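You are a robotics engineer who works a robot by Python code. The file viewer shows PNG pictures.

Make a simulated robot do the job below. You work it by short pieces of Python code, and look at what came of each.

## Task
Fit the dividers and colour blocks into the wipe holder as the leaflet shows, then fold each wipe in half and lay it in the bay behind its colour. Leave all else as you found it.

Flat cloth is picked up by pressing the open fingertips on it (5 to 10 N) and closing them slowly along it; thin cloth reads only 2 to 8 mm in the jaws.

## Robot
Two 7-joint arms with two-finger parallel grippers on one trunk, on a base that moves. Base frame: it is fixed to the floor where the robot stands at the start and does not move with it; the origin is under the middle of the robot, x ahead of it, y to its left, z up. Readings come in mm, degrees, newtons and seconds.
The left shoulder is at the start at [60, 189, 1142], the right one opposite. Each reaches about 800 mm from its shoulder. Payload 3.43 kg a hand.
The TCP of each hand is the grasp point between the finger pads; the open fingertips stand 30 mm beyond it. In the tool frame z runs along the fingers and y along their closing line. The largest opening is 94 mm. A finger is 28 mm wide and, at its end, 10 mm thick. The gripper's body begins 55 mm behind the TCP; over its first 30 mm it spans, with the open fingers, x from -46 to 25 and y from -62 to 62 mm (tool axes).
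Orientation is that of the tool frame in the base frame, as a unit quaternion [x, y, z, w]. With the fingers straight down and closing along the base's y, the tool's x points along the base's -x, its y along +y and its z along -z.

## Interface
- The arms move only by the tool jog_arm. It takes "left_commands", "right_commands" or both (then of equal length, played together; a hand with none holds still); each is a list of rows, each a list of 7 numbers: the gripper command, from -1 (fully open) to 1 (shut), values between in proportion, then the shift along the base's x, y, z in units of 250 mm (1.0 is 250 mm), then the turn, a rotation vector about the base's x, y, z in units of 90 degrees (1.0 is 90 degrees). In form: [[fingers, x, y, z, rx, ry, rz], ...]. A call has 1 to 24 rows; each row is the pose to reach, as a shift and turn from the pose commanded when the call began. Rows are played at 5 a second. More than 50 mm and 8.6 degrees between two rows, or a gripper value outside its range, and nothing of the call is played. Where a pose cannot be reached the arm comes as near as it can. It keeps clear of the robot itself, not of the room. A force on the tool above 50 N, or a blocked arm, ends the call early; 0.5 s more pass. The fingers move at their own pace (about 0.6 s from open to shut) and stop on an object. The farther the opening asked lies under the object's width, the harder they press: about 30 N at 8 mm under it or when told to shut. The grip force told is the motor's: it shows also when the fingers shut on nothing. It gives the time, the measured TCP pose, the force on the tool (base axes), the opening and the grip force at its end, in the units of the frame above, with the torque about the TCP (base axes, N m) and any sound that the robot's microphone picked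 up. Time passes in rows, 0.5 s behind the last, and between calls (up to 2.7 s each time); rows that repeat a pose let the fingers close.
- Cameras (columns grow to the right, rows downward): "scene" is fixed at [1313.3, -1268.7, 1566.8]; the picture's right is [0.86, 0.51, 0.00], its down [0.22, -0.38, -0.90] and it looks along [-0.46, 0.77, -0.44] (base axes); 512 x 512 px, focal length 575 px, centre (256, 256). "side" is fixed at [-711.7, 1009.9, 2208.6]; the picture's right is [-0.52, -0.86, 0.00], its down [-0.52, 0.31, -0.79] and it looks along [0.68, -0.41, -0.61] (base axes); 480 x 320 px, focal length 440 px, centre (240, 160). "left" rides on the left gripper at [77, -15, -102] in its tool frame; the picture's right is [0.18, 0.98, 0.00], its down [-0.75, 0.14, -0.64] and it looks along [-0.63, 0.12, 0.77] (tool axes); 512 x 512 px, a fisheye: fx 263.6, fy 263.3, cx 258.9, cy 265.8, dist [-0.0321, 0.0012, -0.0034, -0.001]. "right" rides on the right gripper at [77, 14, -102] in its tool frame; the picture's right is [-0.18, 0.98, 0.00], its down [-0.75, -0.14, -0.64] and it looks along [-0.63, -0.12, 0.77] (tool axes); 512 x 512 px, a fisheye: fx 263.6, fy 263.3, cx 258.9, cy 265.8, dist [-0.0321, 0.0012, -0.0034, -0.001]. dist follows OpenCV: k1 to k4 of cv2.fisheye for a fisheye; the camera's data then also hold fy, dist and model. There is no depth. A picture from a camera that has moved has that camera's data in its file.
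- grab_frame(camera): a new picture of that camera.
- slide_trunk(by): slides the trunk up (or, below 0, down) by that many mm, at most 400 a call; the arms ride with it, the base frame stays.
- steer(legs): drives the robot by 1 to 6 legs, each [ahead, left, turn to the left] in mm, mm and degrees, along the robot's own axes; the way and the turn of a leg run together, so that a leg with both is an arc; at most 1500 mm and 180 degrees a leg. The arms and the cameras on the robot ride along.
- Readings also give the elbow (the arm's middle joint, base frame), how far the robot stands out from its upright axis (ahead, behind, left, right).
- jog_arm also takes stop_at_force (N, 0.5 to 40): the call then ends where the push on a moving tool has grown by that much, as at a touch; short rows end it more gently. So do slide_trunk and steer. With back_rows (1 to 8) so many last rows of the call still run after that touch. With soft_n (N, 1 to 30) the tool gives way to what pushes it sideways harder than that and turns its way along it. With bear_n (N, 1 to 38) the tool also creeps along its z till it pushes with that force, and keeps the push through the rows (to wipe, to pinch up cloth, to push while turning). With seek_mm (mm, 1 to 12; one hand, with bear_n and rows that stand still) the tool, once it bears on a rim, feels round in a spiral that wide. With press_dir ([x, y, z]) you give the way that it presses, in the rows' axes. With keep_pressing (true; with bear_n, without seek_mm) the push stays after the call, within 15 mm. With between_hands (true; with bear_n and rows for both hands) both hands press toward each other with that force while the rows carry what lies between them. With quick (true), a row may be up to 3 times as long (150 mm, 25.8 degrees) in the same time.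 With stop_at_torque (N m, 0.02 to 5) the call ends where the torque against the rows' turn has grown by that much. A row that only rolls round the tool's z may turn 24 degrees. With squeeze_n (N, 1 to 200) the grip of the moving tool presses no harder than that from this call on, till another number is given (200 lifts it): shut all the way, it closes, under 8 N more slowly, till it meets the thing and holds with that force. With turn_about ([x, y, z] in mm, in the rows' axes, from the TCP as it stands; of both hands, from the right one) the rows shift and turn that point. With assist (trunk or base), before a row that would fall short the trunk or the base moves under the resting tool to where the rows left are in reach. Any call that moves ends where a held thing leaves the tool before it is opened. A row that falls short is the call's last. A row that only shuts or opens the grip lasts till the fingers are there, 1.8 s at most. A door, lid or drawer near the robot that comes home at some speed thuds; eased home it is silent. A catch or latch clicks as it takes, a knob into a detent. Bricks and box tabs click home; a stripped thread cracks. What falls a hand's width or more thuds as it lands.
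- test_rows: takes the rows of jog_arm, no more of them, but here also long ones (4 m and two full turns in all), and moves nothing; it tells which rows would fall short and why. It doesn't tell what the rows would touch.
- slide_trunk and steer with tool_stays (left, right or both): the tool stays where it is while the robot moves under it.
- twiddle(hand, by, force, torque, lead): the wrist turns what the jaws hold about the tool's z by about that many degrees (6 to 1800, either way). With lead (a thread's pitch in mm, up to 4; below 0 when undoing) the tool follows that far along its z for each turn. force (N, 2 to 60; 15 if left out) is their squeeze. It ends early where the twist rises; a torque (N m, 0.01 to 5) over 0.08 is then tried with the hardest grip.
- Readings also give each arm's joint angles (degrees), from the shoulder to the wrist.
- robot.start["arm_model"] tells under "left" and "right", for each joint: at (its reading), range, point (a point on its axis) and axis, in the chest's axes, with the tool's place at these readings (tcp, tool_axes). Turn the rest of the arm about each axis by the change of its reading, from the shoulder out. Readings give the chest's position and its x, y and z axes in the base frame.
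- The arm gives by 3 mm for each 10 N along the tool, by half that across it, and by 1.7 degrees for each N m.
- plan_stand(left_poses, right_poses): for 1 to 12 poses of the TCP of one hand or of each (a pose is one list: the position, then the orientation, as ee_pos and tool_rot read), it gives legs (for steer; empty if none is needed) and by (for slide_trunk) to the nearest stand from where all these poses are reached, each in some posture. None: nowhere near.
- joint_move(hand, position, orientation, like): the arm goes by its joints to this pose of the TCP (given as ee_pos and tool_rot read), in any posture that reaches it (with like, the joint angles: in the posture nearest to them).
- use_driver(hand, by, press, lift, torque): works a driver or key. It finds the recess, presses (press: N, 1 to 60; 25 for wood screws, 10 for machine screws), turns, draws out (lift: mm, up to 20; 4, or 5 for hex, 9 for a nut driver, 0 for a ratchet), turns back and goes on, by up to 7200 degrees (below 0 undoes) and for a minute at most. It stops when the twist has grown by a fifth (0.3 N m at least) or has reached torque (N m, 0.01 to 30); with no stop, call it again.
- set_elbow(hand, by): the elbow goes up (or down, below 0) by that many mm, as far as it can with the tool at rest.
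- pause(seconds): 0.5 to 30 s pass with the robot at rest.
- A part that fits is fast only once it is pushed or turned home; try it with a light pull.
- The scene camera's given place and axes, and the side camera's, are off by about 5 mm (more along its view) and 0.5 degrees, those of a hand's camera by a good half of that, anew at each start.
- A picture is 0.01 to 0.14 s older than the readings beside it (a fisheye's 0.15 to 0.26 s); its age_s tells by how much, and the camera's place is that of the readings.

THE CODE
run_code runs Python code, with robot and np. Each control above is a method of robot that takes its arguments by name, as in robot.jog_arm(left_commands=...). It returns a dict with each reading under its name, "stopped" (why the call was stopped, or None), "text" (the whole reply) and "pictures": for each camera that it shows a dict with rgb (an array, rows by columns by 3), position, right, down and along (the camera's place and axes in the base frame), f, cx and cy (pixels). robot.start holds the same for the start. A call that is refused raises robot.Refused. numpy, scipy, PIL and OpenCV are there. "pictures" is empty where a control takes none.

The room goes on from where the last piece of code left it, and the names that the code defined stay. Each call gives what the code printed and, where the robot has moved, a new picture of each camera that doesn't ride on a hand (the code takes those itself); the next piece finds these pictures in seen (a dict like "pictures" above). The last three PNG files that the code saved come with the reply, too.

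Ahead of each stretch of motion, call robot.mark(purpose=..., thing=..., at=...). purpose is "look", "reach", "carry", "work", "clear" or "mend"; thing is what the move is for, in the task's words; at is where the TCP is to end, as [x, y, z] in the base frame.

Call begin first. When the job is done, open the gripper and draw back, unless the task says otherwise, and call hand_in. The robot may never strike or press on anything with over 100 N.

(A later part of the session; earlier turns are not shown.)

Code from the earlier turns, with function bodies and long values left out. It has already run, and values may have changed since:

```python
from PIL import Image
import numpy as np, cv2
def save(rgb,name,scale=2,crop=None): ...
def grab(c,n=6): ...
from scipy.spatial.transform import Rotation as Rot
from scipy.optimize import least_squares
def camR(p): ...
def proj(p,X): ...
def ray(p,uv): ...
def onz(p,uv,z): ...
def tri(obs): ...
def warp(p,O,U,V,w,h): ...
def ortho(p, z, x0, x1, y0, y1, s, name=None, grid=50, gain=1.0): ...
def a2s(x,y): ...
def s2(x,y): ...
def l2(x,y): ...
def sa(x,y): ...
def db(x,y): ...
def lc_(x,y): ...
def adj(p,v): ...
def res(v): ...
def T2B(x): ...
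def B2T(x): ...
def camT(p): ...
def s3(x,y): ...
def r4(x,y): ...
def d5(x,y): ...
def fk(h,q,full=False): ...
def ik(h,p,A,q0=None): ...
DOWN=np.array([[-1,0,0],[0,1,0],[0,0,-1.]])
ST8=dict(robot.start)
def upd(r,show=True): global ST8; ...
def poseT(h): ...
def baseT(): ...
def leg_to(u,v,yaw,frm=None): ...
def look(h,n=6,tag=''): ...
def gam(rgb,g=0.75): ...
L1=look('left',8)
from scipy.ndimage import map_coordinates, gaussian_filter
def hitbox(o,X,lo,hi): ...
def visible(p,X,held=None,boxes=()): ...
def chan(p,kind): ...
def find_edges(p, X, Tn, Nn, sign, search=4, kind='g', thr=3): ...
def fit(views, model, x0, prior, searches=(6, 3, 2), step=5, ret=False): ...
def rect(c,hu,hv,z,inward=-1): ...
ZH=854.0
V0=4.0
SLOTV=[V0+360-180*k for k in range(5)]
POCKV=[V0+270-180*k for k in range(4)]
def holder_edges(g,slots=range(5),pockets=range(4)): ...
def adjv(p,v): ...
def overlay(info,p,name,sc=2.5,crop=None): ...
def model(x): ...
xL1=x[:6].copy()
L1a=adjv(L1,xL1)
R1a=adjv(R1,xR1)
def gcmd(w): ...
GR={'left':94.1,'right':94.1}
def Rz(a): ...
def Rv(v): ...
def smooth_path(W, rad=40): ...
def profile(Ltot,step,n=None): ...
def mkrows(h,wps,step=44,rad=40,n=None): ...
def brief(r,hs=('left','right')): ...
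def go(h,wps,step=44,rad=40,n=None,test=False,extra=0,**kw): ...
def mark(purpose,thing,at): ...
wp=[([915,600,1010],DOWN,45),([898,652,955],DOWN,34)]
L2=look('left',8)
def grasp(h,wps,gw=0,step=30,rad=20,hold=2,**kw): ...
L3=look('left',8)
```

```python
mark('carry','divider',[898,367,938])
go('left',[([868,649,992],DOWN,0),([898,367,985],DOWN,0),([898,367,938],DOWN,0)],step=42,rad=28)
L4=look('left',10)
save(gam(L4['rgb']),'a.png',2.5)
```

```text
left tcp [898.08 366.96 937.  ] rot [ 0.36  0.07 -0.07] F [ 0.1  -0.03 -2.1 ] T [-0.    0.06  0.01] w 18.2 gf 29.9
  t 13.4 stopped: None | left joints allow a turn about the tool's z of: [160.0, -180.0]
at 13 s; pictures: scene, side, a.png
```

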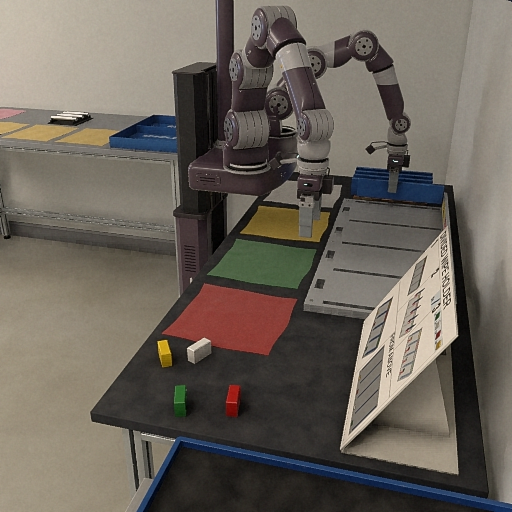

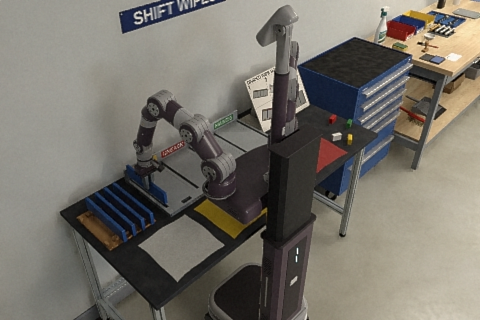

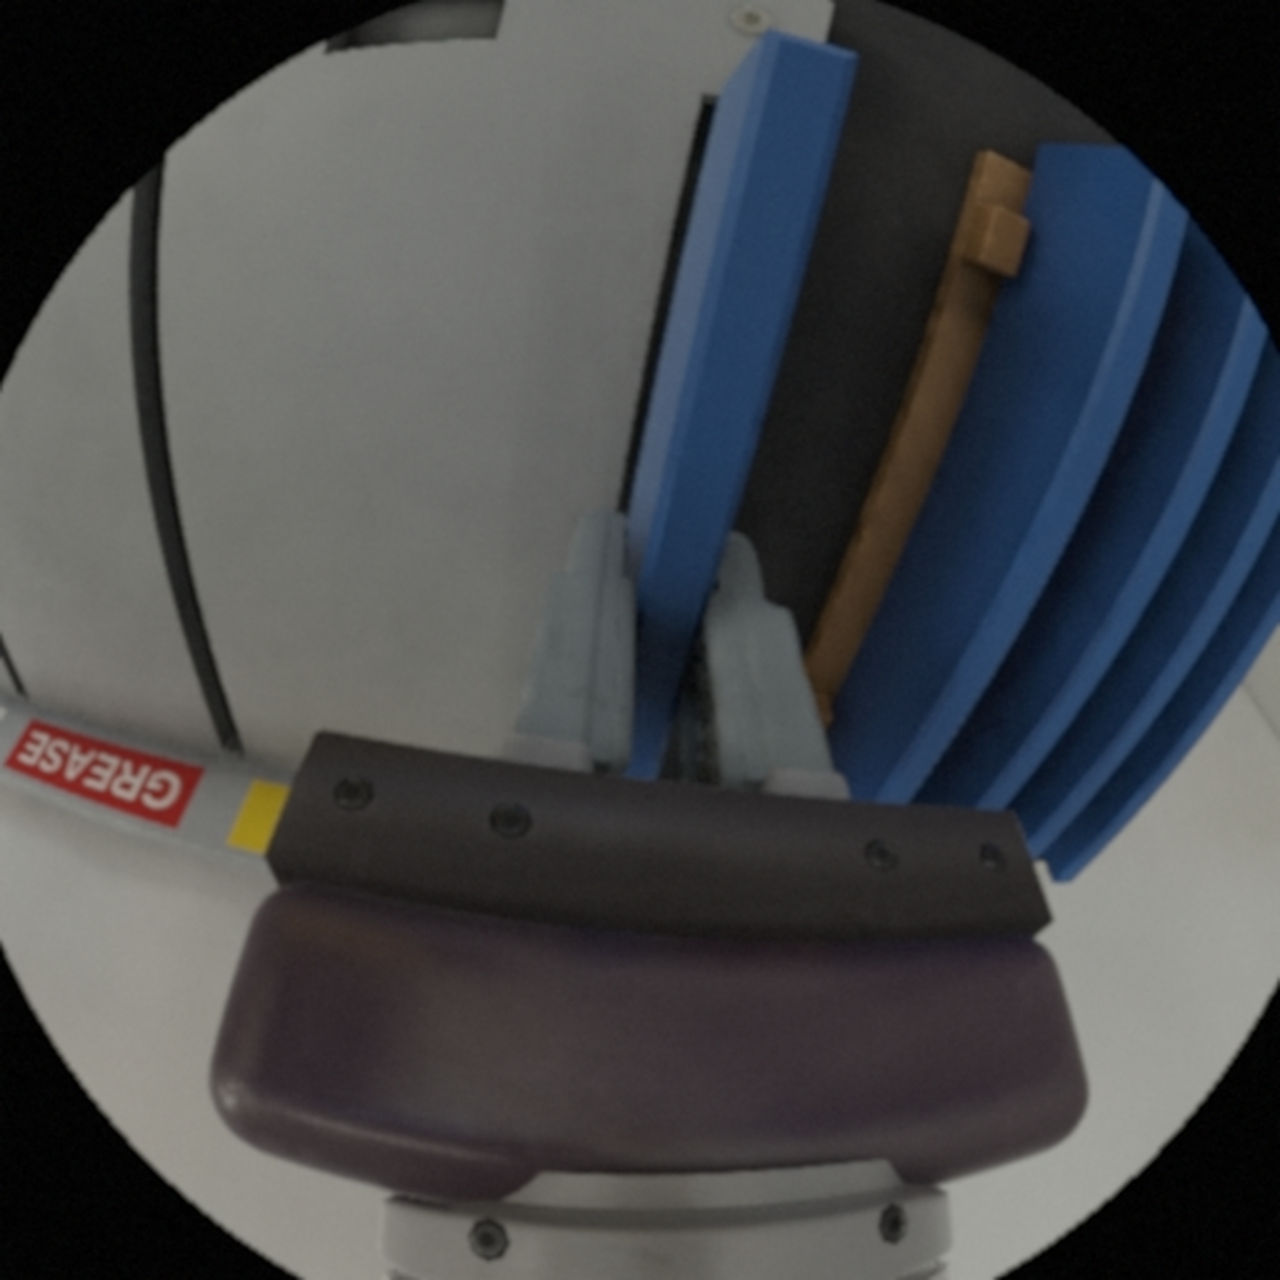

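```python
import itertools
def box_sil(c,R,hf,o,fixed=None):
    # silhouette edges of a box seen from o; returns list of (key,A,B,N)
    c=np.array(c,float); hf=np.array(hf,float); l=(np.asarray(o)-c)@R; E=[]
    for ax in range(3):
        i,j=[k for k in range(3) if k!=ax]
        for si in(-1,1):
            for sj in(-1,1):
                key=(ax,si,sj); vi=si*l[i]>hf[i]; vj=sj*l[j]>hf[j]
                if (key in fixed) if fixed is not None else (vi!=vj):
                    a=np.zeros(3); a[i]=si*hf[i]; a[j]=sj*hf[j]; b=a.copy(); a[ax]=-hf[ax]; b[ax]=hf[ax]
                    n=np.zeros(3); n[i]=si; n[j]=sj
                    E.append((key,c+R@a,c+R@b,R@n/2**.5))
    return E
def holder_edges2(slots=range(5),pockets=range(4),sides=(1,-1),far=False):
    E=[]
    for k in slots:
        r=rect((924.3,SLOTV[k]),143,7.25,ZH)
        for A,B,N in (r if far else r[:3]): E.append((A,B,N,1))
    for k in pockets:
        for A,B,N in rect((759.1,POCKV[k]),10.5,25.5,ZH): E.append((A,B,N,1))
    for s in sides: E.append((np.array([740,V0+s*380.5,ZH]),np.array([1060,V0+s*380.5,ZH]),np.array([0,s*1.,0]),-1))
    return E
I3=np.eye(3)
VS=[L1,L2,L3,L4]
for p in VS: chan(p,'g')
def unpack(x):
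    return x[:6],x[6:30].reshape(4,6),x[30:35],x[35:40],x[40:44],x[44:50]
def viewadj(p,com,own): return adjv(p,com+own)
keys={}
def model(x):
    com,own,du,dv,(zt,Ln,Th,Hh),hp=unpack(x); E=[]
    for i,p in enumerate(VS):
        q=viewadj(p,com,own[i]); ks=range(5) if i<2 else range(4)
        bx=[([du[k]-Ln/2+.5,dv[k]-Th/2+.5,zt-Hh],[du[k]+Ln/2-.5,dv[k]+Th/2-.5,zt-.5]) for k in ks]
        bx+=[([790,435,830],[812,680,864]),([985,435,830],[1010,680,864])]
        held=([-175,-11,-3],[120,11,66]) if i>=2 else None
        if i in(0,3):
            E+=[(q,A,B,N,s,'g',lambda X,q=q,h=held:visible(q,X,([-175,-6.5,0],[116,10,62]) if h else None)) for A,B,N,s in holder_edges2(sides=(1,))]
        for k in ks:
            c=[du[k],dv[k],zt-Hh/2]
            es=box_sil(c,I3,[Ln/2,Th/2,Hh/2],q['position'],keys.get((i,k))); keys[(i,k)]=[e[0] for e in es]
            for key,A,B,N in es:
                if key[0]!=2 and key[2]==-1 and key[0]==0 and not(k==0 and i in(0,3)): continue
                E.append((q,A,B,N,0,'rgb',lambda X,q=q,bx=bx,held=held,k=k:visible(q,X,held,[b for j,b in enumerate(bx) if j!=k])))
        if i==3:
            Rd=q['A']@DOWN@Rv(hp[3:]); c=q['tcp']+q['A']@DOWN@hp[:3]-Rd@[0,0,Hh/2]
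            es=box_sil(c,Rd,[Ln/2,Th/2,Hh/2],q['position'],keys.get('h')); keys['h']=[e[0] for e in es]
            for key,A,B,N in es: E.append((q,A,B,N,0,'rgb',lambda X,q=q:visible(q,X)))
    return E
x0=np.r_[xL1,np.zeros(24),[894]*5,465,511,557,602.5,648,906,284,14,62, 26.5,2.5,0,0,0,0]
pr=np.r_[[3,3,3,.5,.5,.5],np.tile([1.5,1.5,1.5,.25,.25,.25],4),[3]*5,[3]*5,3,3,1,5,3,2,2,.5,.5,.5]
x,info=fit(None,model,x0,pr,(7,4,2,2),step=4)
for a,b in zip(unpack(x),unpack(info['sd'])): print(a,'+-',b.max())
print(info['n'],info['med'])
overlay(info,L4,'a.png'); overlay(info,L3,'b.png'); overlay(info,L1,'c.png')
XJ=x.copy()
```

```text
[-3.64 -3.96  0.53 -0.11 -0.51 -0.09] +- 1.8699030692544698
[[-2.64 -0.9   1.5  -0.03 -0.11 -0.02]
 [-0.36  1.12 -2.49 -0.32  0.02  0.03]
 [ 0.82 -0.16 -0.23  0.35  0.08  0.03]
 [ 1.13  0.32 -0.16  0.04  0.03 -0.03]] +- 1.9030299008756646
[895.15 894.98 894.62 894.78 892.9 ] +- 0.378819090303581
[465.39 511.44 557.37 602.79 647.44] +- 0.8326820446790977
[905.66 282.83  14.35  59.8 ] +- 0.7629817325835837
[27.07  0.03 13.13 -2.48 -5.93 -1.63] +- 1.6464920678590182
1535 0.08569263255423525
at 13 s; pictures: a.png, b.png, c.png
```

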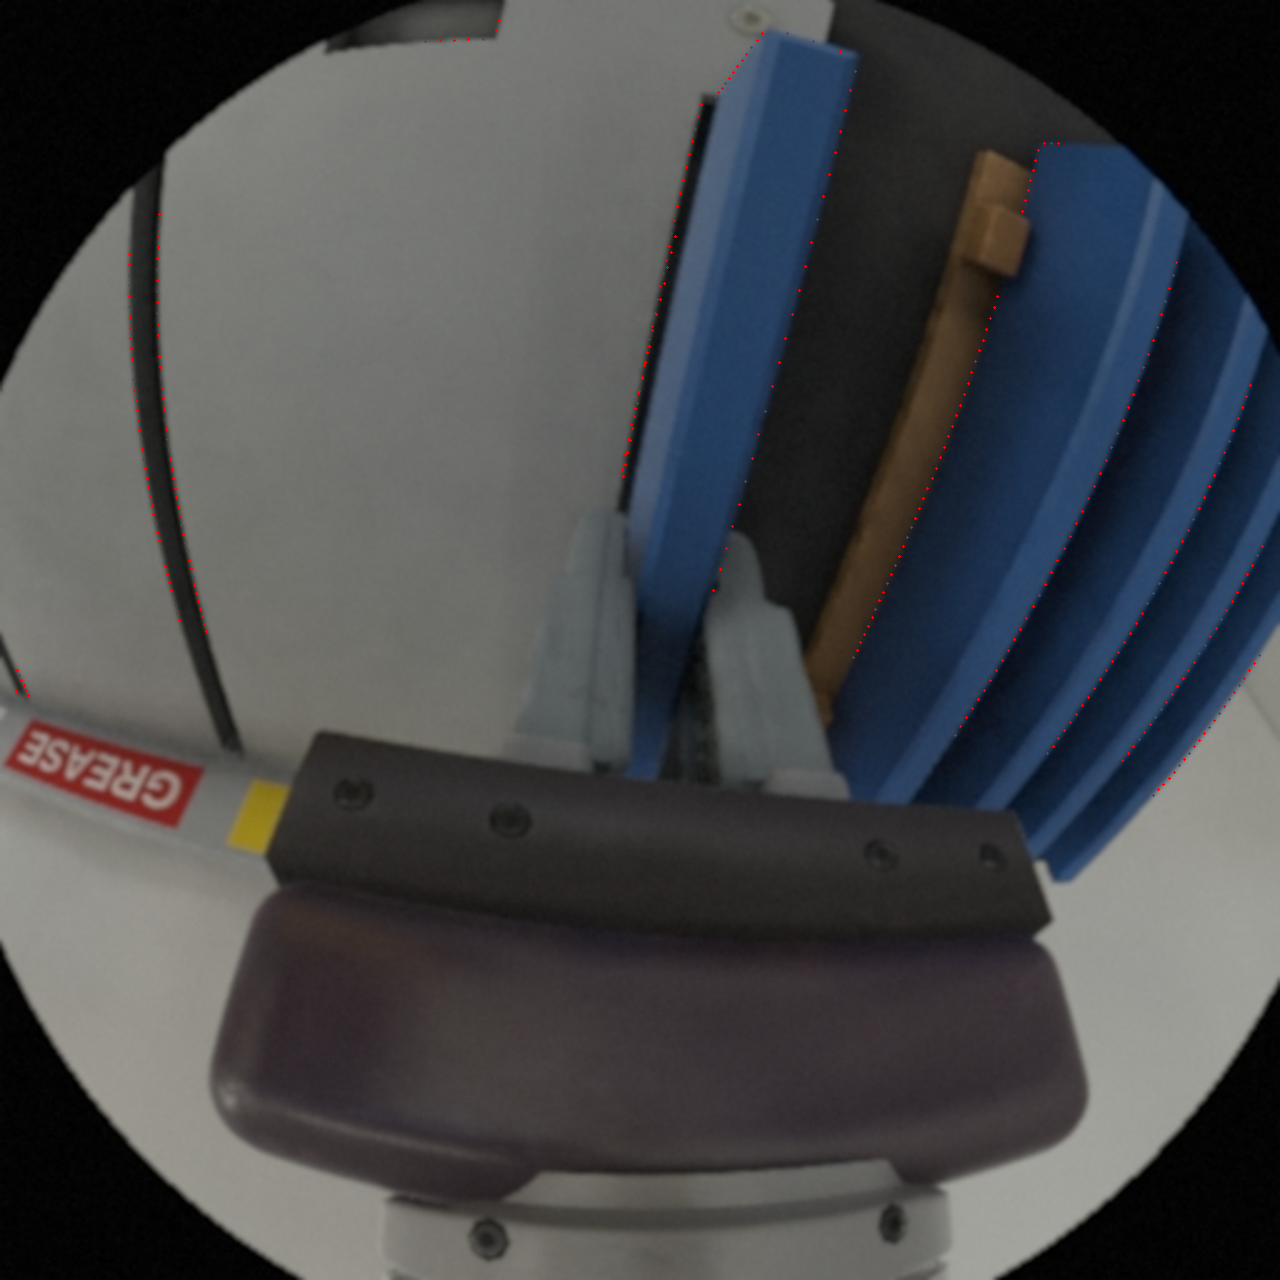

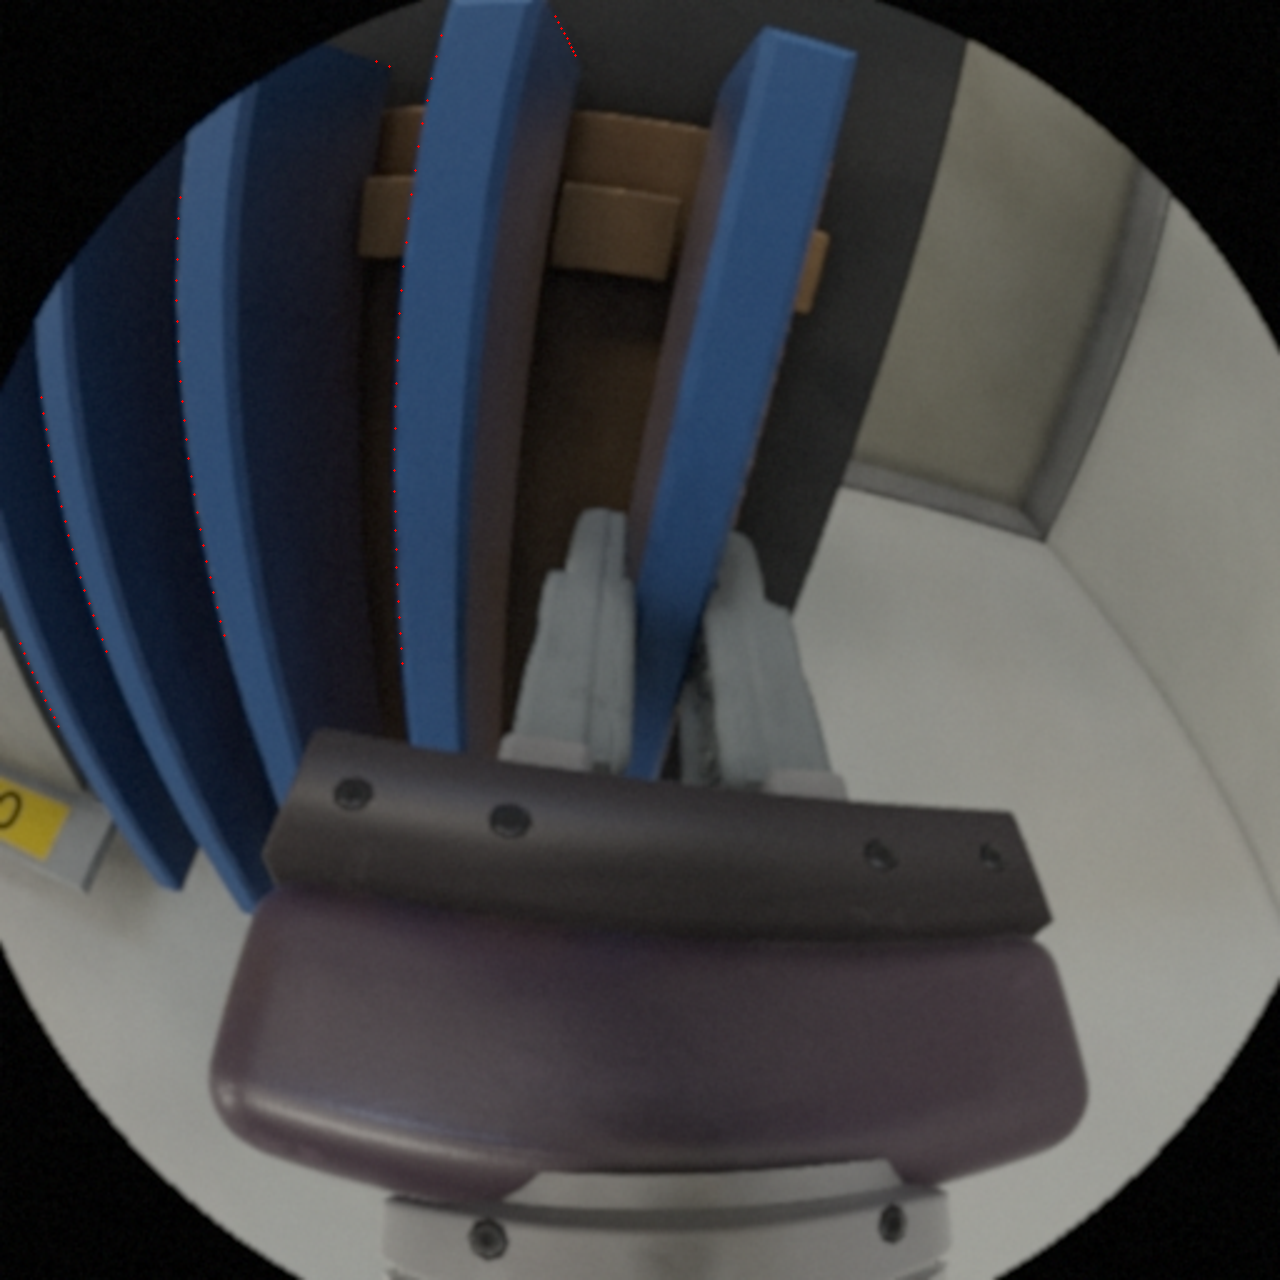

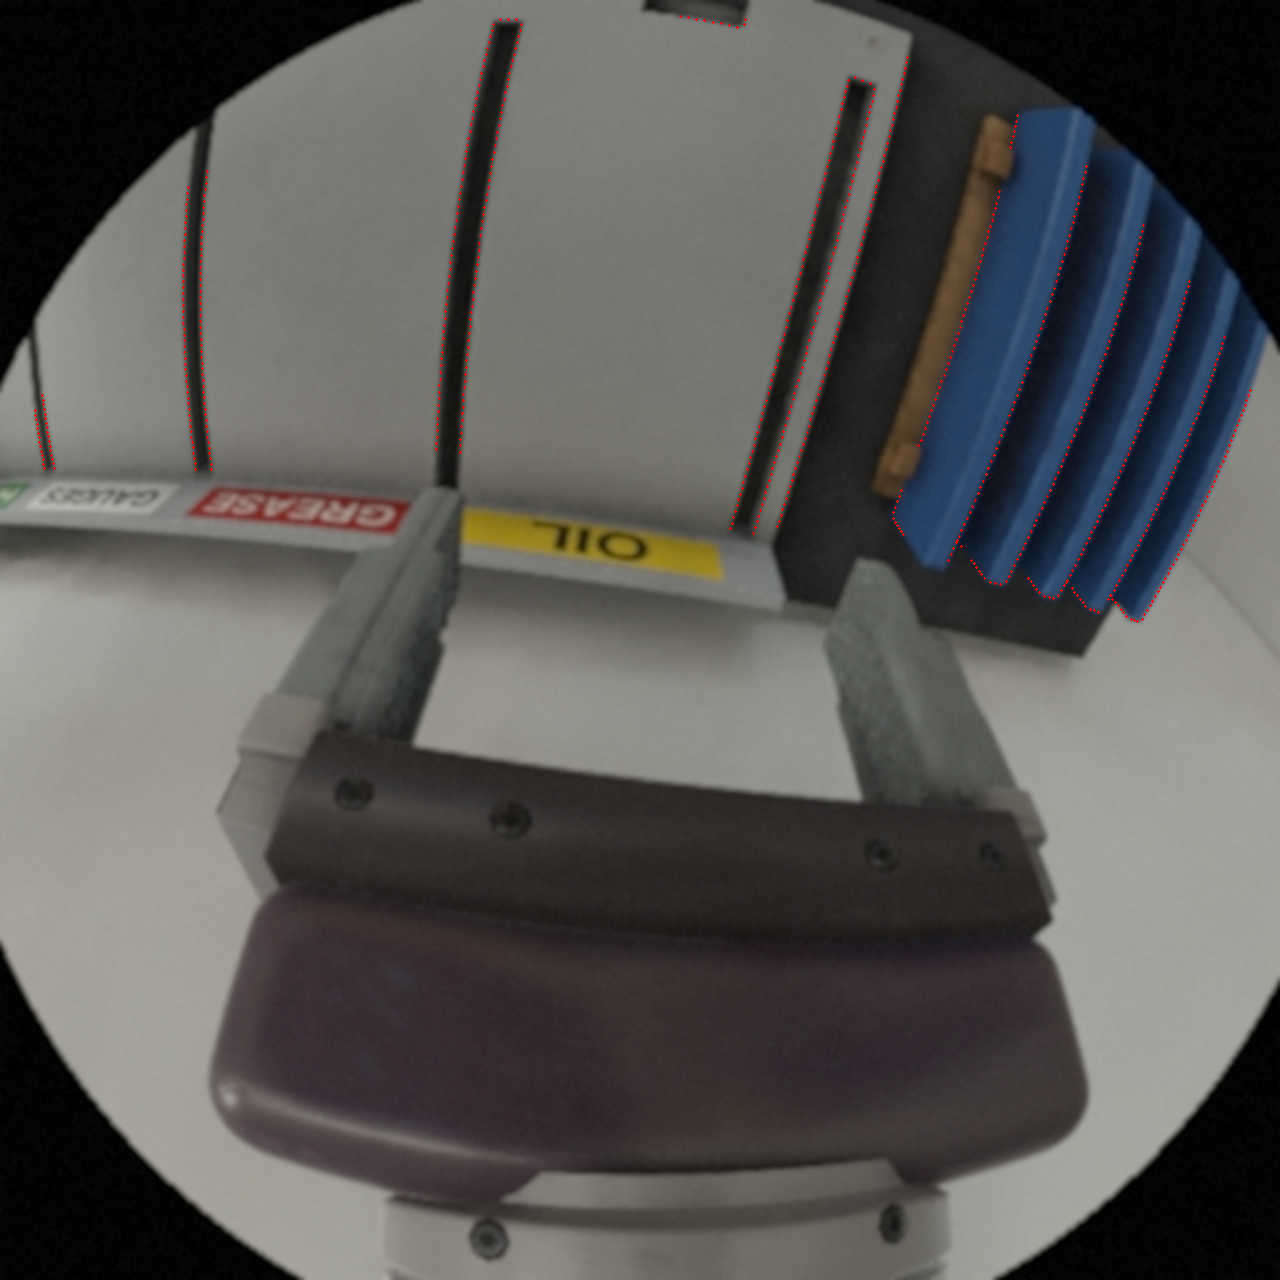

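```python
def fit(model,x0,prior,searches=(6,3,2),step=5,extra=None,sp=0.5,xs=None):
    x0=np.array(x0,float); x=x0.copy() if xs is None else np.array(xs,float); sig=np.array(prior,float)
    for s in searches:
        E=model(x); M=[]
        for (p,A,B,N,sg,kind,vis) in E:
            Ln=np.linalg.norm(B-A); m=max(3,int(Ln/step)); mg=min(0.2,3/Ln)
            if Ln<30: m=max(m,int(Ln/1.5))
            tt=np.linspace(mg,1-mg,m)
            X=A+tt[:,None]*(B-A); ok=vis(X)
            if ok.sum()==0: M.append(None); continue
            q,n,k=find_edges(p,X[ok],np.tile((B-A)/Ln,(ok.sum(),1)),np.tile(N,(ok.sum(),1)),sg,s,kind)
            M.append((tt[ok][k],q[k],n[k]) if k.sum() else None)
        c=max(0.5,s/4)
        def data(y):
            return np.concatenate([((proj(e[0],e[1]+m[0][:,None]*(e[2]-e[1]))-m[1])*m[2]).sum(-1) for e,m in zip(model(y),M) if m is not None])
        def res(y):
            r=data(y); r=np.sign(r)*c*np.sqrt(np.log1p((r/c)**2))/sp
            return np.r_[r,(y-x0)/sig,extra(y) if extra else []]
        o=least_squares(res,x,x_scale=sig,max_nfev=15); x=o.x
    rr=data(x); cov=np.linalg.pinv(o.jac.T@o.jac)
    return x,dict(n=len(rr),med=float(np.median(abs(rr))),sd=np.sqrt(np.diag(cov)),cov=cov,M=M,E=model(x))
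def visible(p,X,held=None,boxes=()):
    uv=proj(p,X); ok=(uv.min(-1)>4)&(uv[...,0]<p['rgb'].shape[1]-5)&(uv[...,1]<p['rgb'].shape[0]-5)
    if p.get('model')=='fisheye':
        ok&=np.hypot(uv[...,0]-p['cx'],uv[...,1]-p['cy'])<271
        o=(p['position']-p['tcp'])@p['A']; Y=(X-p['tcp'])@p['A']; w=p['open']/2; my=p.get('my',0)
        bx=[([-46,-66,-95],[25,66,-53]),([-17,my+w-3,-60],[17,my+w+19,33]),([-17,my-w-19,-60],[17,my-w+3,33])]
        if held: bx.append(held)
        for lo,hi in bx: ok&=~hitbox(o,Y,lo,hi)
    for lo,hi in boxes: ok&=~hitbox(np.asarray(p['position']),X,lo,hi)
    return ok
for p in VS: p['my']=2.5; chan(p,'br')
def heldpose(q,hp,Hh):
    Rd=q['A']@DOWN@Rv(hp[3:]); return q['tcp']+q['A']@DOWN@hp[:3]-Rd@[0,0,Hh/2],Rd
keys={}
def model(x):
    com,own,du,dv,(zt,Ln,Th,Hh),hp=unpack(x); E=[]
    for i,p in enumerate(VS):
        q=viewadj(p,com,own[i]); ks=range(5) if i<2 else range(4)
        bx=[([du[k]-Ln/2+.5,dv[k]-Th/2+.5,zt-Hh],[du[k]+Ln/2-.5,dv[k]+Th/2-.5,zt-.5]) for k in ks]
        bx+=[([790,435,830],[812,680,860]),([985,435,830],[1010,680,860])]
        held=([-175,-7,-3],[118,13,64]) if i>=2 else None
        if i in(0,3):
            E+=[(q,A,B,N,s,'r',lambda X,q=q,h=held:visible(q,X,([-175,-4.7,0],[116,11,60]) if h else None)) for A,B,N,s in holder_edges2(sides=(1,))]
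        for k in ks:
            c=[du[k],dv[k],zt-Hh/2]
            es=box_sil(c,I3,[Ln/2,Th/2,Hh/2],q['position'],keys.get((i,k))); keys[(i,k)]=[e[0] for e in es]
            for key,A,B,N in es:
                E.append((q,A,B,N,-1,'br',lambda X,q=q,bx=bx,held=held,k=k:visible(q,X,held,[b for j,b in enumerate(bx) if j!=k])))
        if i>=2:
            c,Rd=heldpose(q,hp,Hh)
            es=box_sil(c,Rd,[Ln/2,Th/2,Hh/2],q['position'],keys.get('h')); keys['h']=[e[0] for e in es]
            for key,A,B,N in es: E.append((q,A,B,N,-1,'br',lambda X,q=q:visible(q,X)))
    return E
def extra(x):
    com,own,du,dv,(zt,Ln,Th,Hh),hp=unpack(x)
    c,Rd=heldpose(viewadj(L3,com,own[2]),hp,Hh)
    return [(c[2]+Hh/2-zt)/0.3,(c[0]-du[4])/0.5,np.degrees(Rd[2,0])/0.1]
x0=np.r_[xL1,np.zeros(24),[894.5]*5,465,511,557,602.5,648,906,283,14,60, 27,2.5,0,0,0,0]
pr=np.r_[[3,3,3,.5,.5,.5],np.tile([1.,1.,1.,.15,.15,.15],4),[3]*5,[3]*5,3,3,1,5,3,2,2,.4,.5,.4]
xs=XJ.copy(); xs[44:]=x0[44:]
x,info=fit(model,x0,pr,(6,3,2),step=4,extra=extra,xs=xs)
for a,b in zip(unpack(x),unpack(info['sd'])): print(a,'+-',b.max())
print(info['n'],info['med'])
XJ=x.copy()
com,own,du,dv,(zt,Ln,Th,Hh),hp=unpack(x)
c,Rd=heldpose(viewadj(L4,com,own[3]),hp,Hh)
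print('bottom centre',c-Rd@[0,0,Hh/2],'near end',c+Rd@[-Ln/2,0,-Hh/2],'rot',np.degrees(Rot.from_matrix(Rd).as_rotvec()))
overlay(info,L4,'a.png',5,(200,0,400,230)); overlay(info,L3,'b.png')
```

```text
[-4.76 -4.16 -0.28 -0.34 -0.51 -0.07] +- 0.6005680109399879
[[-1.54 -0.75  2.34  0.2  -0.12 -0.05]
 [-0.47  1.29 -3.04 -0.6   0.11 -0.04]
 [ 0.1  -0.58 -0.51  0.02  0.03  0.11]
 [ 2.08  0.12  0.96  0.37  0.   -0.01]] +- 0.6473694234039318
[895.05 894.22 893.64 893.24 892.16] +- 0.3951772248294611
[464.9  510.93 556.58 601.31 646.54] +- 0.6987750119138688
[907.26 283.42  12.81  61.42] +- 0.6509390106333508
[29.54  2.88  2.87 -1.    0.67  0.04] +- 0.4748849104865357
1884 0.12814691838675013
bottom centre [925.59 364.99 880.06] near end [783.87 365.28 880.64] rot [-0.61  0.24 -0.11]
at 13 s; pictures: a.png, b.png
```

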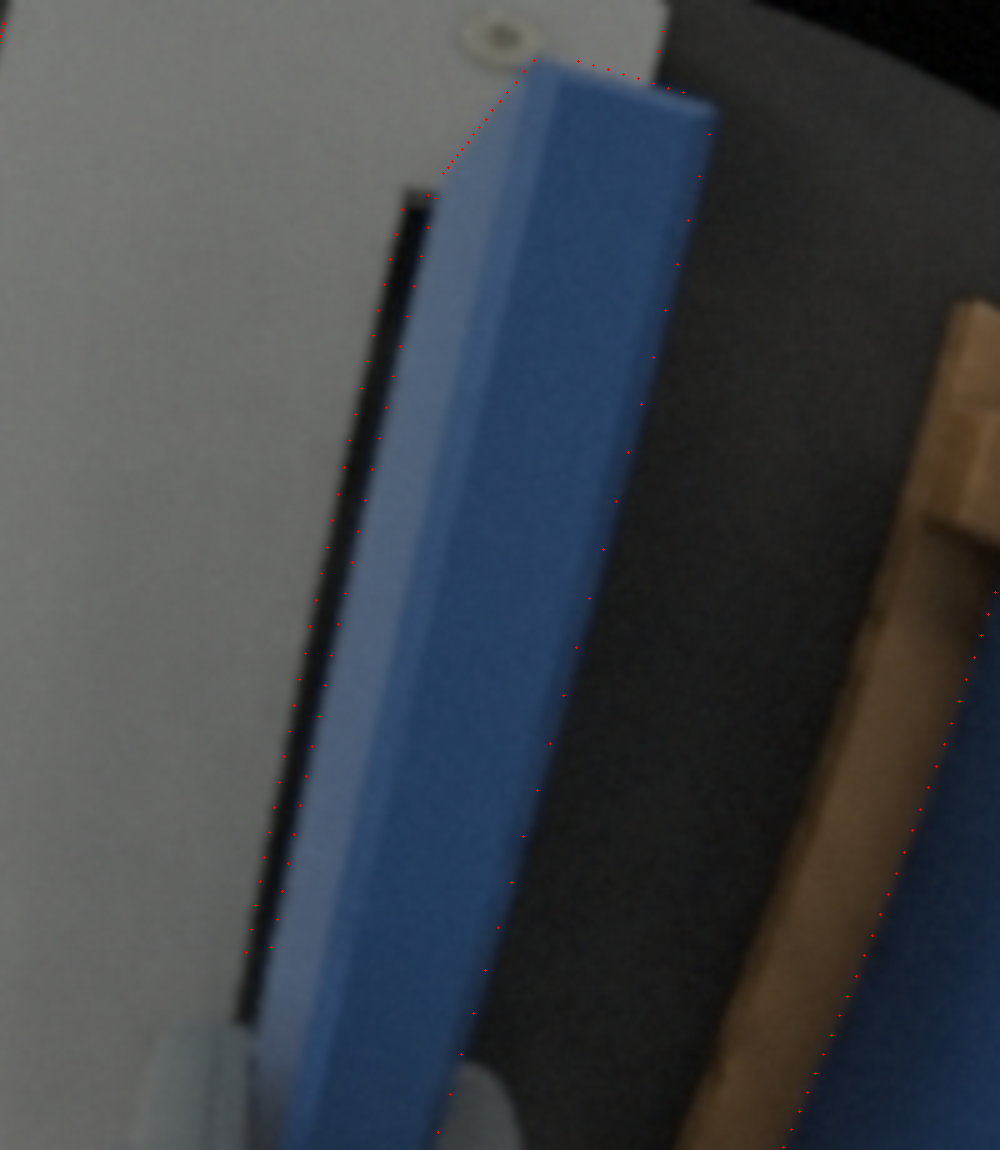

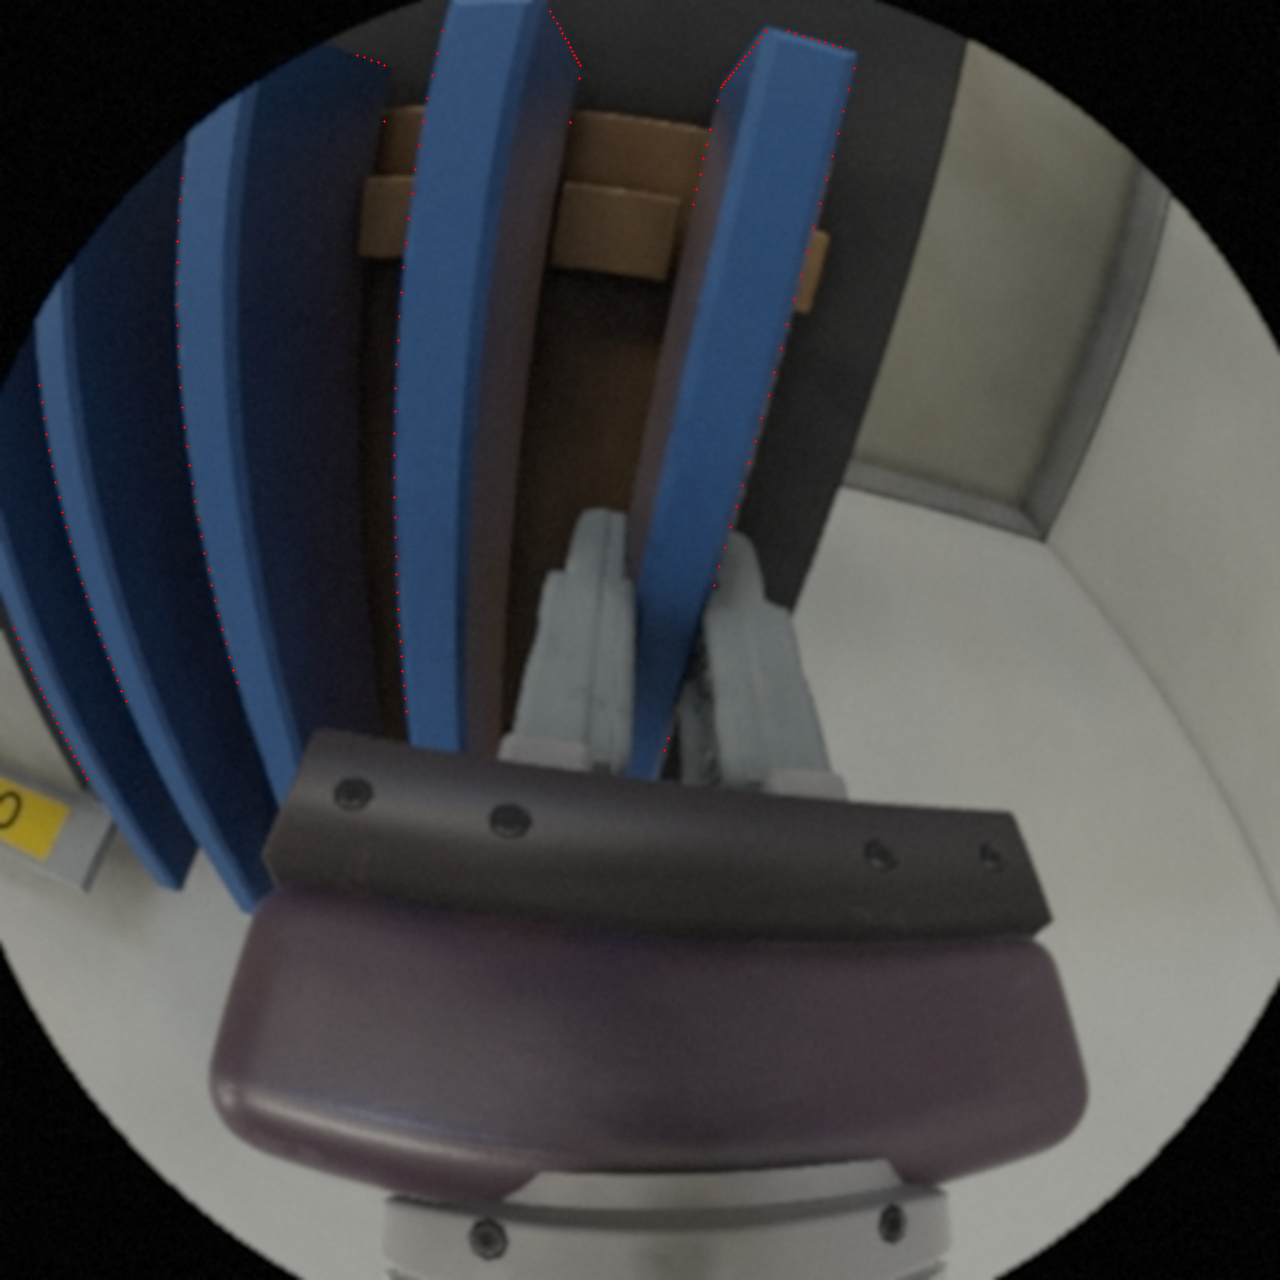

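```python
p,A=poseT('left'); A2=Rv([0.0,-0.2,0.1])@A
t=p+[-1.6,-1.2,0]
mark('carry','divider',t+[0,0,-38])
go('left',[(t+[0,0,-12],A2,0),(t+[0,0,-42],A2,0)],step=6,rad=4,stop_at_force=6)
L5=look('left',6); save(gam(L5['rgb']),'a.png',5,(200,0,400,230))
```

```text
left tcp [896.89 365.63 903.1 ] rot [ 0.34 -0.04  0.06] F [-0.21 -0.77 -0.5 ] T [-0.04 -0.03  0.07] w 18.2 gf 30.0
  t 15.8 stopped: stopped in row 9 (left hand): the force on the tool changed by as much as was asked; the commanded pose now lies on the row's line, as far along as the tool got | left joints allow a turn about the tool's z of: [160.0, -180.0] | stopped in row 9 (left hand): the force on the tool changed by as much as was asked; the commanded pose now lies on the row's line, as far along as the tool got
at 16 s; pictures: scene, side, a.png
```

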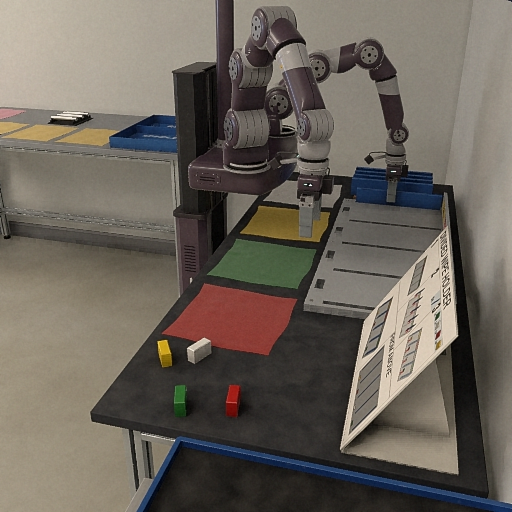

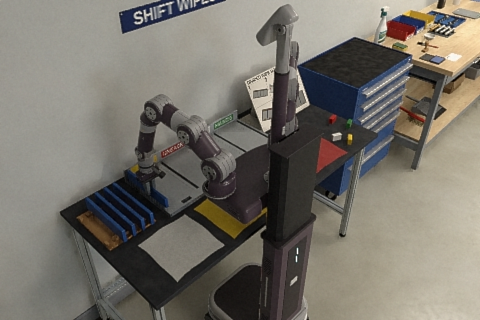

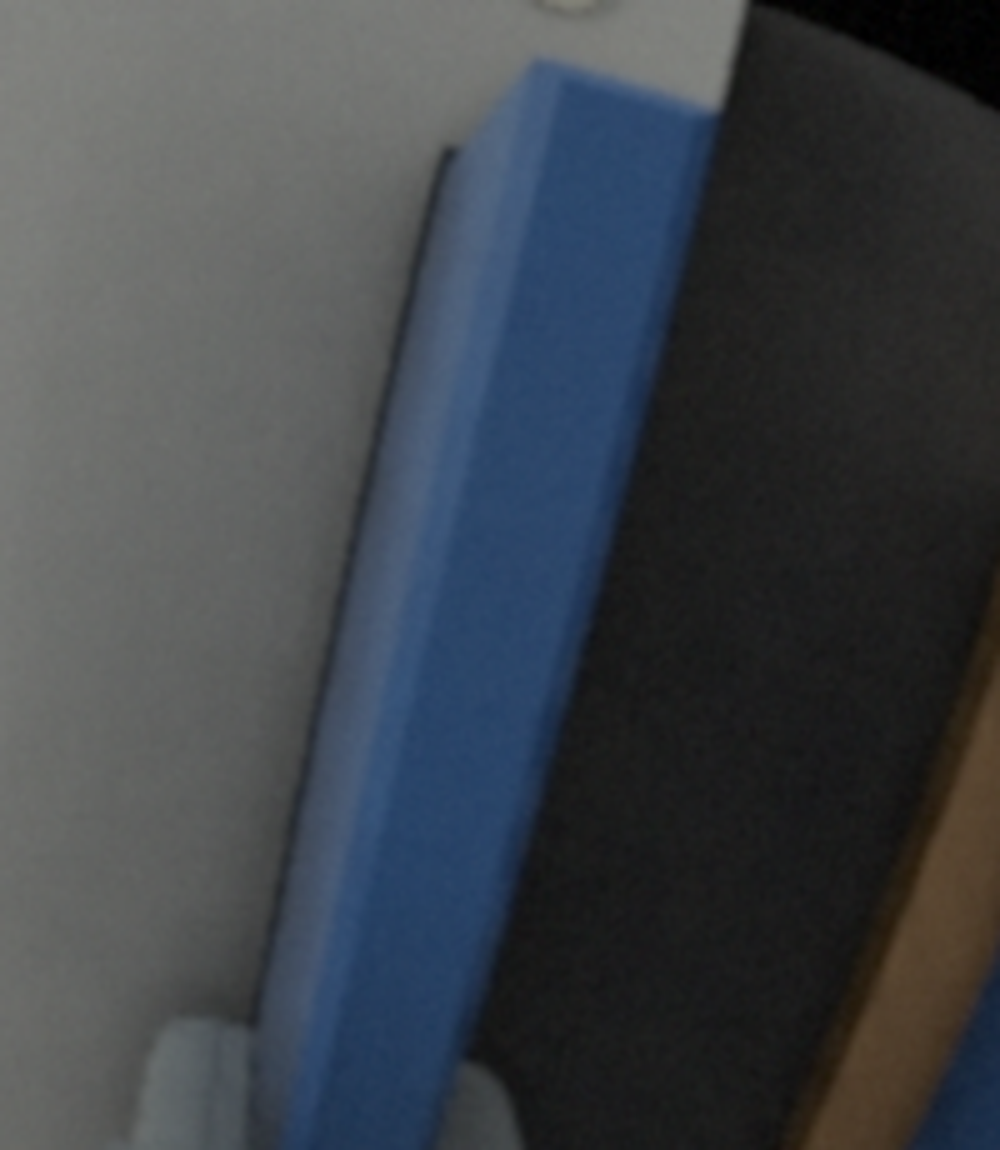

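```python
def press(h,n,rows=6,**kw):
    r=upd(robot.jog_arm(**{h+'_commands':[[gcmd(GR[h]),0,0,0,0,0,0]]*rows},bear_n=n,**kw),False); brief(r,(h,)); return r
mark('work','divider',poseT('left')[0]+[0,0,-4])
r=press('left',25,6)
print(r['text'])
L6=look('left',6); save(gam(L6['rgb']),'a.png',5,(200,0,400,230))
```

```text
left tcp [896.87 365.53 902.9 ] rot [ 0.07 -0.36  0.06] F [-1.43 -1.48 23.6 ] T [0.01 0.1  0.03] w 18.2 gf 30.4
  t 17.3 stopped: None | left joints allow a turn about the tool's z of: [160.0, -180.0]
time_s: 17.3
left_ee_pos: [771.7, 585.2, 902.9]
left_tool_rot: [-0.131, 0.991, 0.001, 0.003]
left_wrist_force: [-1.0, -1.8, 23.6]
left_mean force: [-0.87, -1.0, 18.52]
left_wrist_torque: [-0.02, 0.1, 0.03]
left_gripper_width: 18.2
left_finger_force: 30.4
left_joint angles: [10.6, 46.4, 17.0, 98.5, 0.1, 17.8, -10.3]
left_elbow: [665.1, 537.2, 1354.0]
right_ee_pos: [808.8, -153.1, 1079.6]
right_tool_rot: [-0.131, 0.991, -0.001, 0.002]
right_wrist_force: [-0.1, -0.3, 0.2]
right_mean force: [0.05, -0.22, 0.17]
right_wrist_torque: [0.03, 0.0, 0.0]
right_gripper_width: 94.1
right_finger_force: 0.1
right_joint angles: [49.7, 9.2, 29.4, 99.5, -0.1, 41.7, -50.0]
right_elbow: [639.0, -32.0, 1464.0]
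left joints allow a turn about the tool's z of: [160.0, -180.0]
trunk travel left (down, up): [-776.0, 214.0]
robot x, y, heading: [408.1, 222.5, 14.8]
stands out: [490.0, 240.0, 310.0, 530.0]
chest position: [408.5, 220.3, 1204.0]
chest axes: [[0.9672, 0.2541, 0.0008], [-0.2541, 0.9672, 0.002], [-0.0003, -0.0021, 1.0]]
at 17 s; pictures: scene, side, a.png
```

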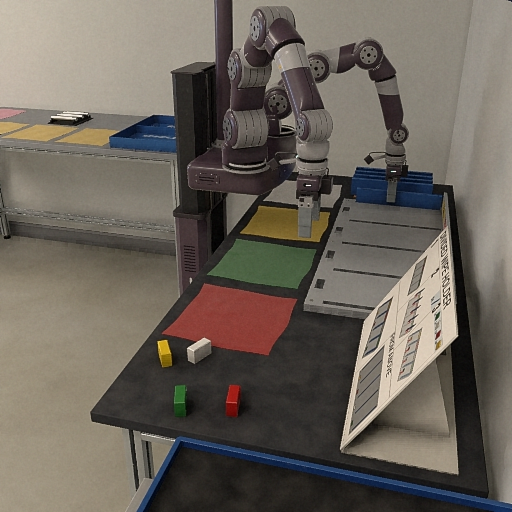

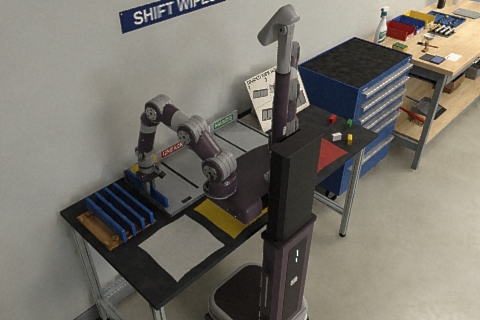

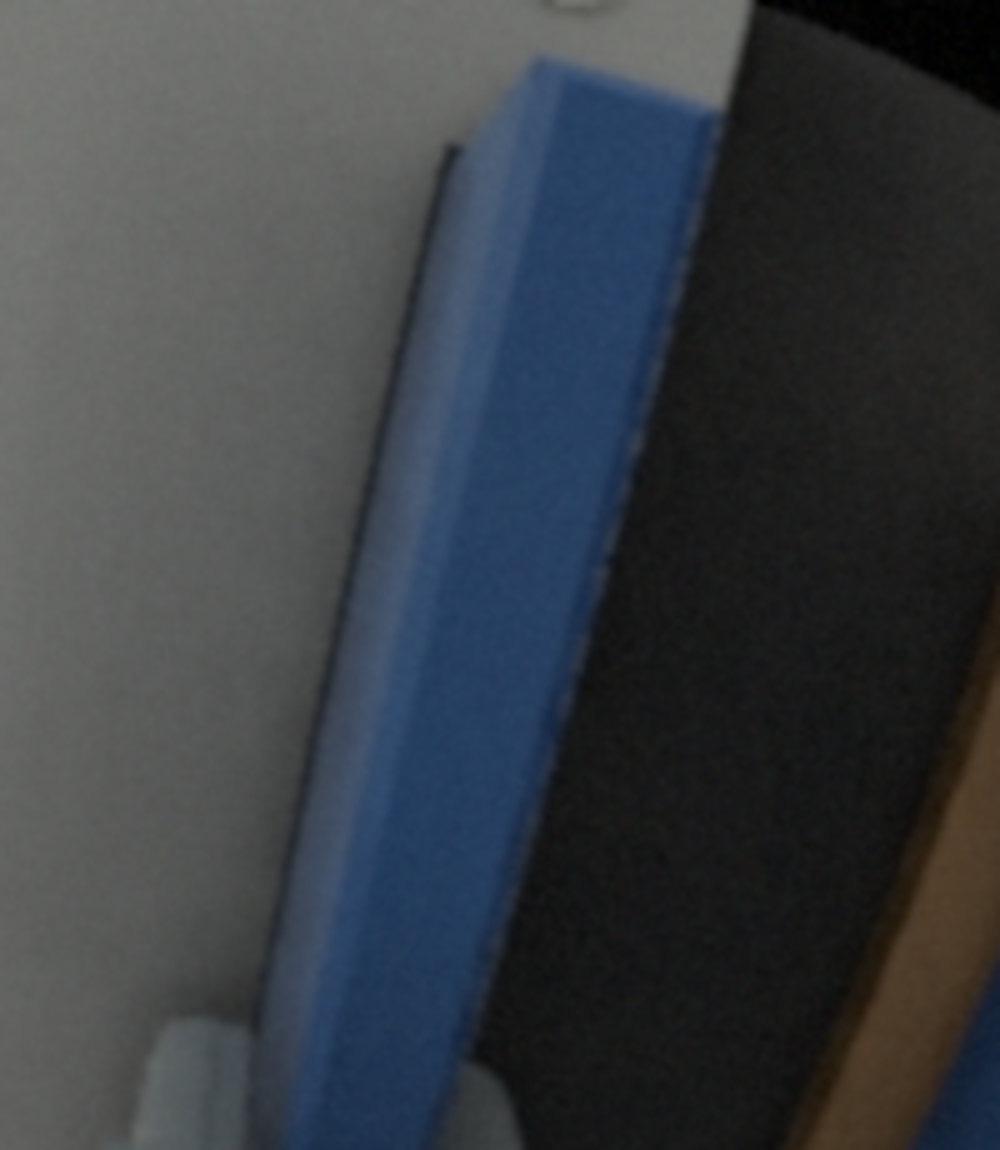

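```python
import matplotlib; matplotlib.use('Agg'); import matplotlib.pyplot as plt
def prof(p,A,B,dirv,half=12,n=40):
    s=np.arange(-half,half,0.1); X=np.array(A,float)+np.linspace(0,1,n)[:,None,None]*(np.array(B,float)-A)+s[None,:,None]*np.array(dirv,float)
    uv=proj(p,X); return s,map_coordinates(p['rgb'].mean(-1),[uv[...,1],uv[...,0]],order=3).mean(0)
com,own,du,dv,(zt,Ln,Th,Hh),hp=unpack(XJ)
L4a=viewadj(L4,com,own[3])
fig,ax=plt.subplots(3,2,figsize=(13,12))
cases=[('L1 slot1',L1a,[820,364,ZH],[950,364,ZH],[0,1,0],12,7.25),('L1 slot2',L1a,[820,184,ZH],[950,184,ZH],[0,1,0],12,-7.25),('R1 slot4',R1a,[795,-176,ZH],[850,-176,ZH],[0,1,0],12,7.25),
 ('R1 pocket4 u',R1a,[759.1,-275,ZH],[759.1,-255,ZH],[1,0,0],16,10.5),('R1 pocket3 v',R1a,[754,-86,ZH],[762,-86,ZH],[0,1,0],32,25.5),('L4 slot end',L4a,[781.3,358,ZH],[781.3,359.5,ZH],[1,0,0],8,0)]
for a,(nm,p,A,B,dv_,half,e) in zip(ax.ravel(),cases):
    s,v=prof(p,A,B,dv_,half); a.plot(s,v); a.grid(); c=p['position']; W=np.array(A)+e*np.array(dv_)
    for d,col in((8,'r'),(10,'g'),(12,'b'),(14,'k')):
        off=((c-W)@np.array(dv_))*d/(c[2]-ZH+d); a.axvline(e+off,color=col,lw=.8)
    a.axvline(e,color='m'); a.set_title(nm+' r8 g10 b12 k14')
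plt.tight_layout(); plt.savefig('a.png',dpi=90); plt.close()
save(gam(grab('scene',8)['rgb']),'b.png',10,(335,150,455,230))
```

```text
Traceback (most recent call last):
  File "code21", line 2, in <module>
    import matplotlib; matplotlib.use('Agg'); import matplotlib.pyplot as plt
    ^^^^^^^^^^^^^^^^^
ModuleNotFoundError: No module named 'matplotlib'
at 17 s; pictures: none, as the robot has not moved
```

```python
def prof(p,A,B,dirv,half=12,n=40):
    s=np.arange(-half,half,0.1); X=np.array(A,float)+np.linspace(0,1,n)[:,None,None]*(np.array(B,float)-A)+s[None,:,None]*np.array(dirv,float)
    uv=proj(p,X); return s,map_coordinates(p['rgb'].mean(-1),[uv[...,1],uv[...,0]],order=3).mean(0)
com,own,du,dv,(zt,Ln,Th,Hh),hp=unpack(XJ)
L4a=viewadj(L4,com,own[3])
cases=[('L1 slot1',L1a,[820,364,ZH],[950,364,ZH],[0,1,0],12,7.25),('L1 slot2',L1a,[820,184,ZH],[950,184,ZH],[0,1,0],12,-7.25),('R1 slot4',R1a,[795,-176,ZH],[850,-176,ZH],[0,1,0],12,7.25),
 ('R1 pocket4 u',R1a,[759.1,-275,ZH],[759.1,-255,ZH],[1,0,0],16,10.5),('R1 pocket3 v',R1a,[754,-86,ZH],[762,-86,ZH],[0,1,0],32,25.5),('L4 slot end',L4a,[781.3,358,ZH],[781.3,359.5,ZH],[1,0,0],8,0)]
ims=[]
for nm,p,A,B,dv_,half,e in cases:
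    s,v=prof(p,A,B,dv_,half); im=np.full((350,640,3),255,np.uint8); c=p['position']; W=np.array(A)+e*np.array(dv_)
    fx=lambda t:int((t+half)/2/half*640)
    cv2.polylines(im,[np.array([[fx(a),340-b*2.1] for a,b in zip(s,v)],np.int32)],False,(0,0,0),1)
    for d,col in((0,(255,0,255)),(8,(255,0,0)),(10,(0,160,0)),(12,(0,0,255)),(14,(90,90,90))):
        off=((c-W)@np.array(dv_))*d/(c[2]-ZH+d); cv2.line(im,(fx(e+off),0),(fx(e+off),350),col,1)
    cv2.putText(im,nm+' r8 g10 b12 k14',(5,15),0,.5,(0,0,0)); cv2.rectangle(im,(0,0),(639,349),(0,0,0)); ims.append(im)
Image.fromarray(np.vstack([np.hstack(ims[i:i+2]) for i in(0,2,4)])).save('a.png')
save(gam(grab('scene',8)['rgb']),'b.png',10,(335,150,455,230))
```

```text
at 17 s; pictures: a.png, b.png
```

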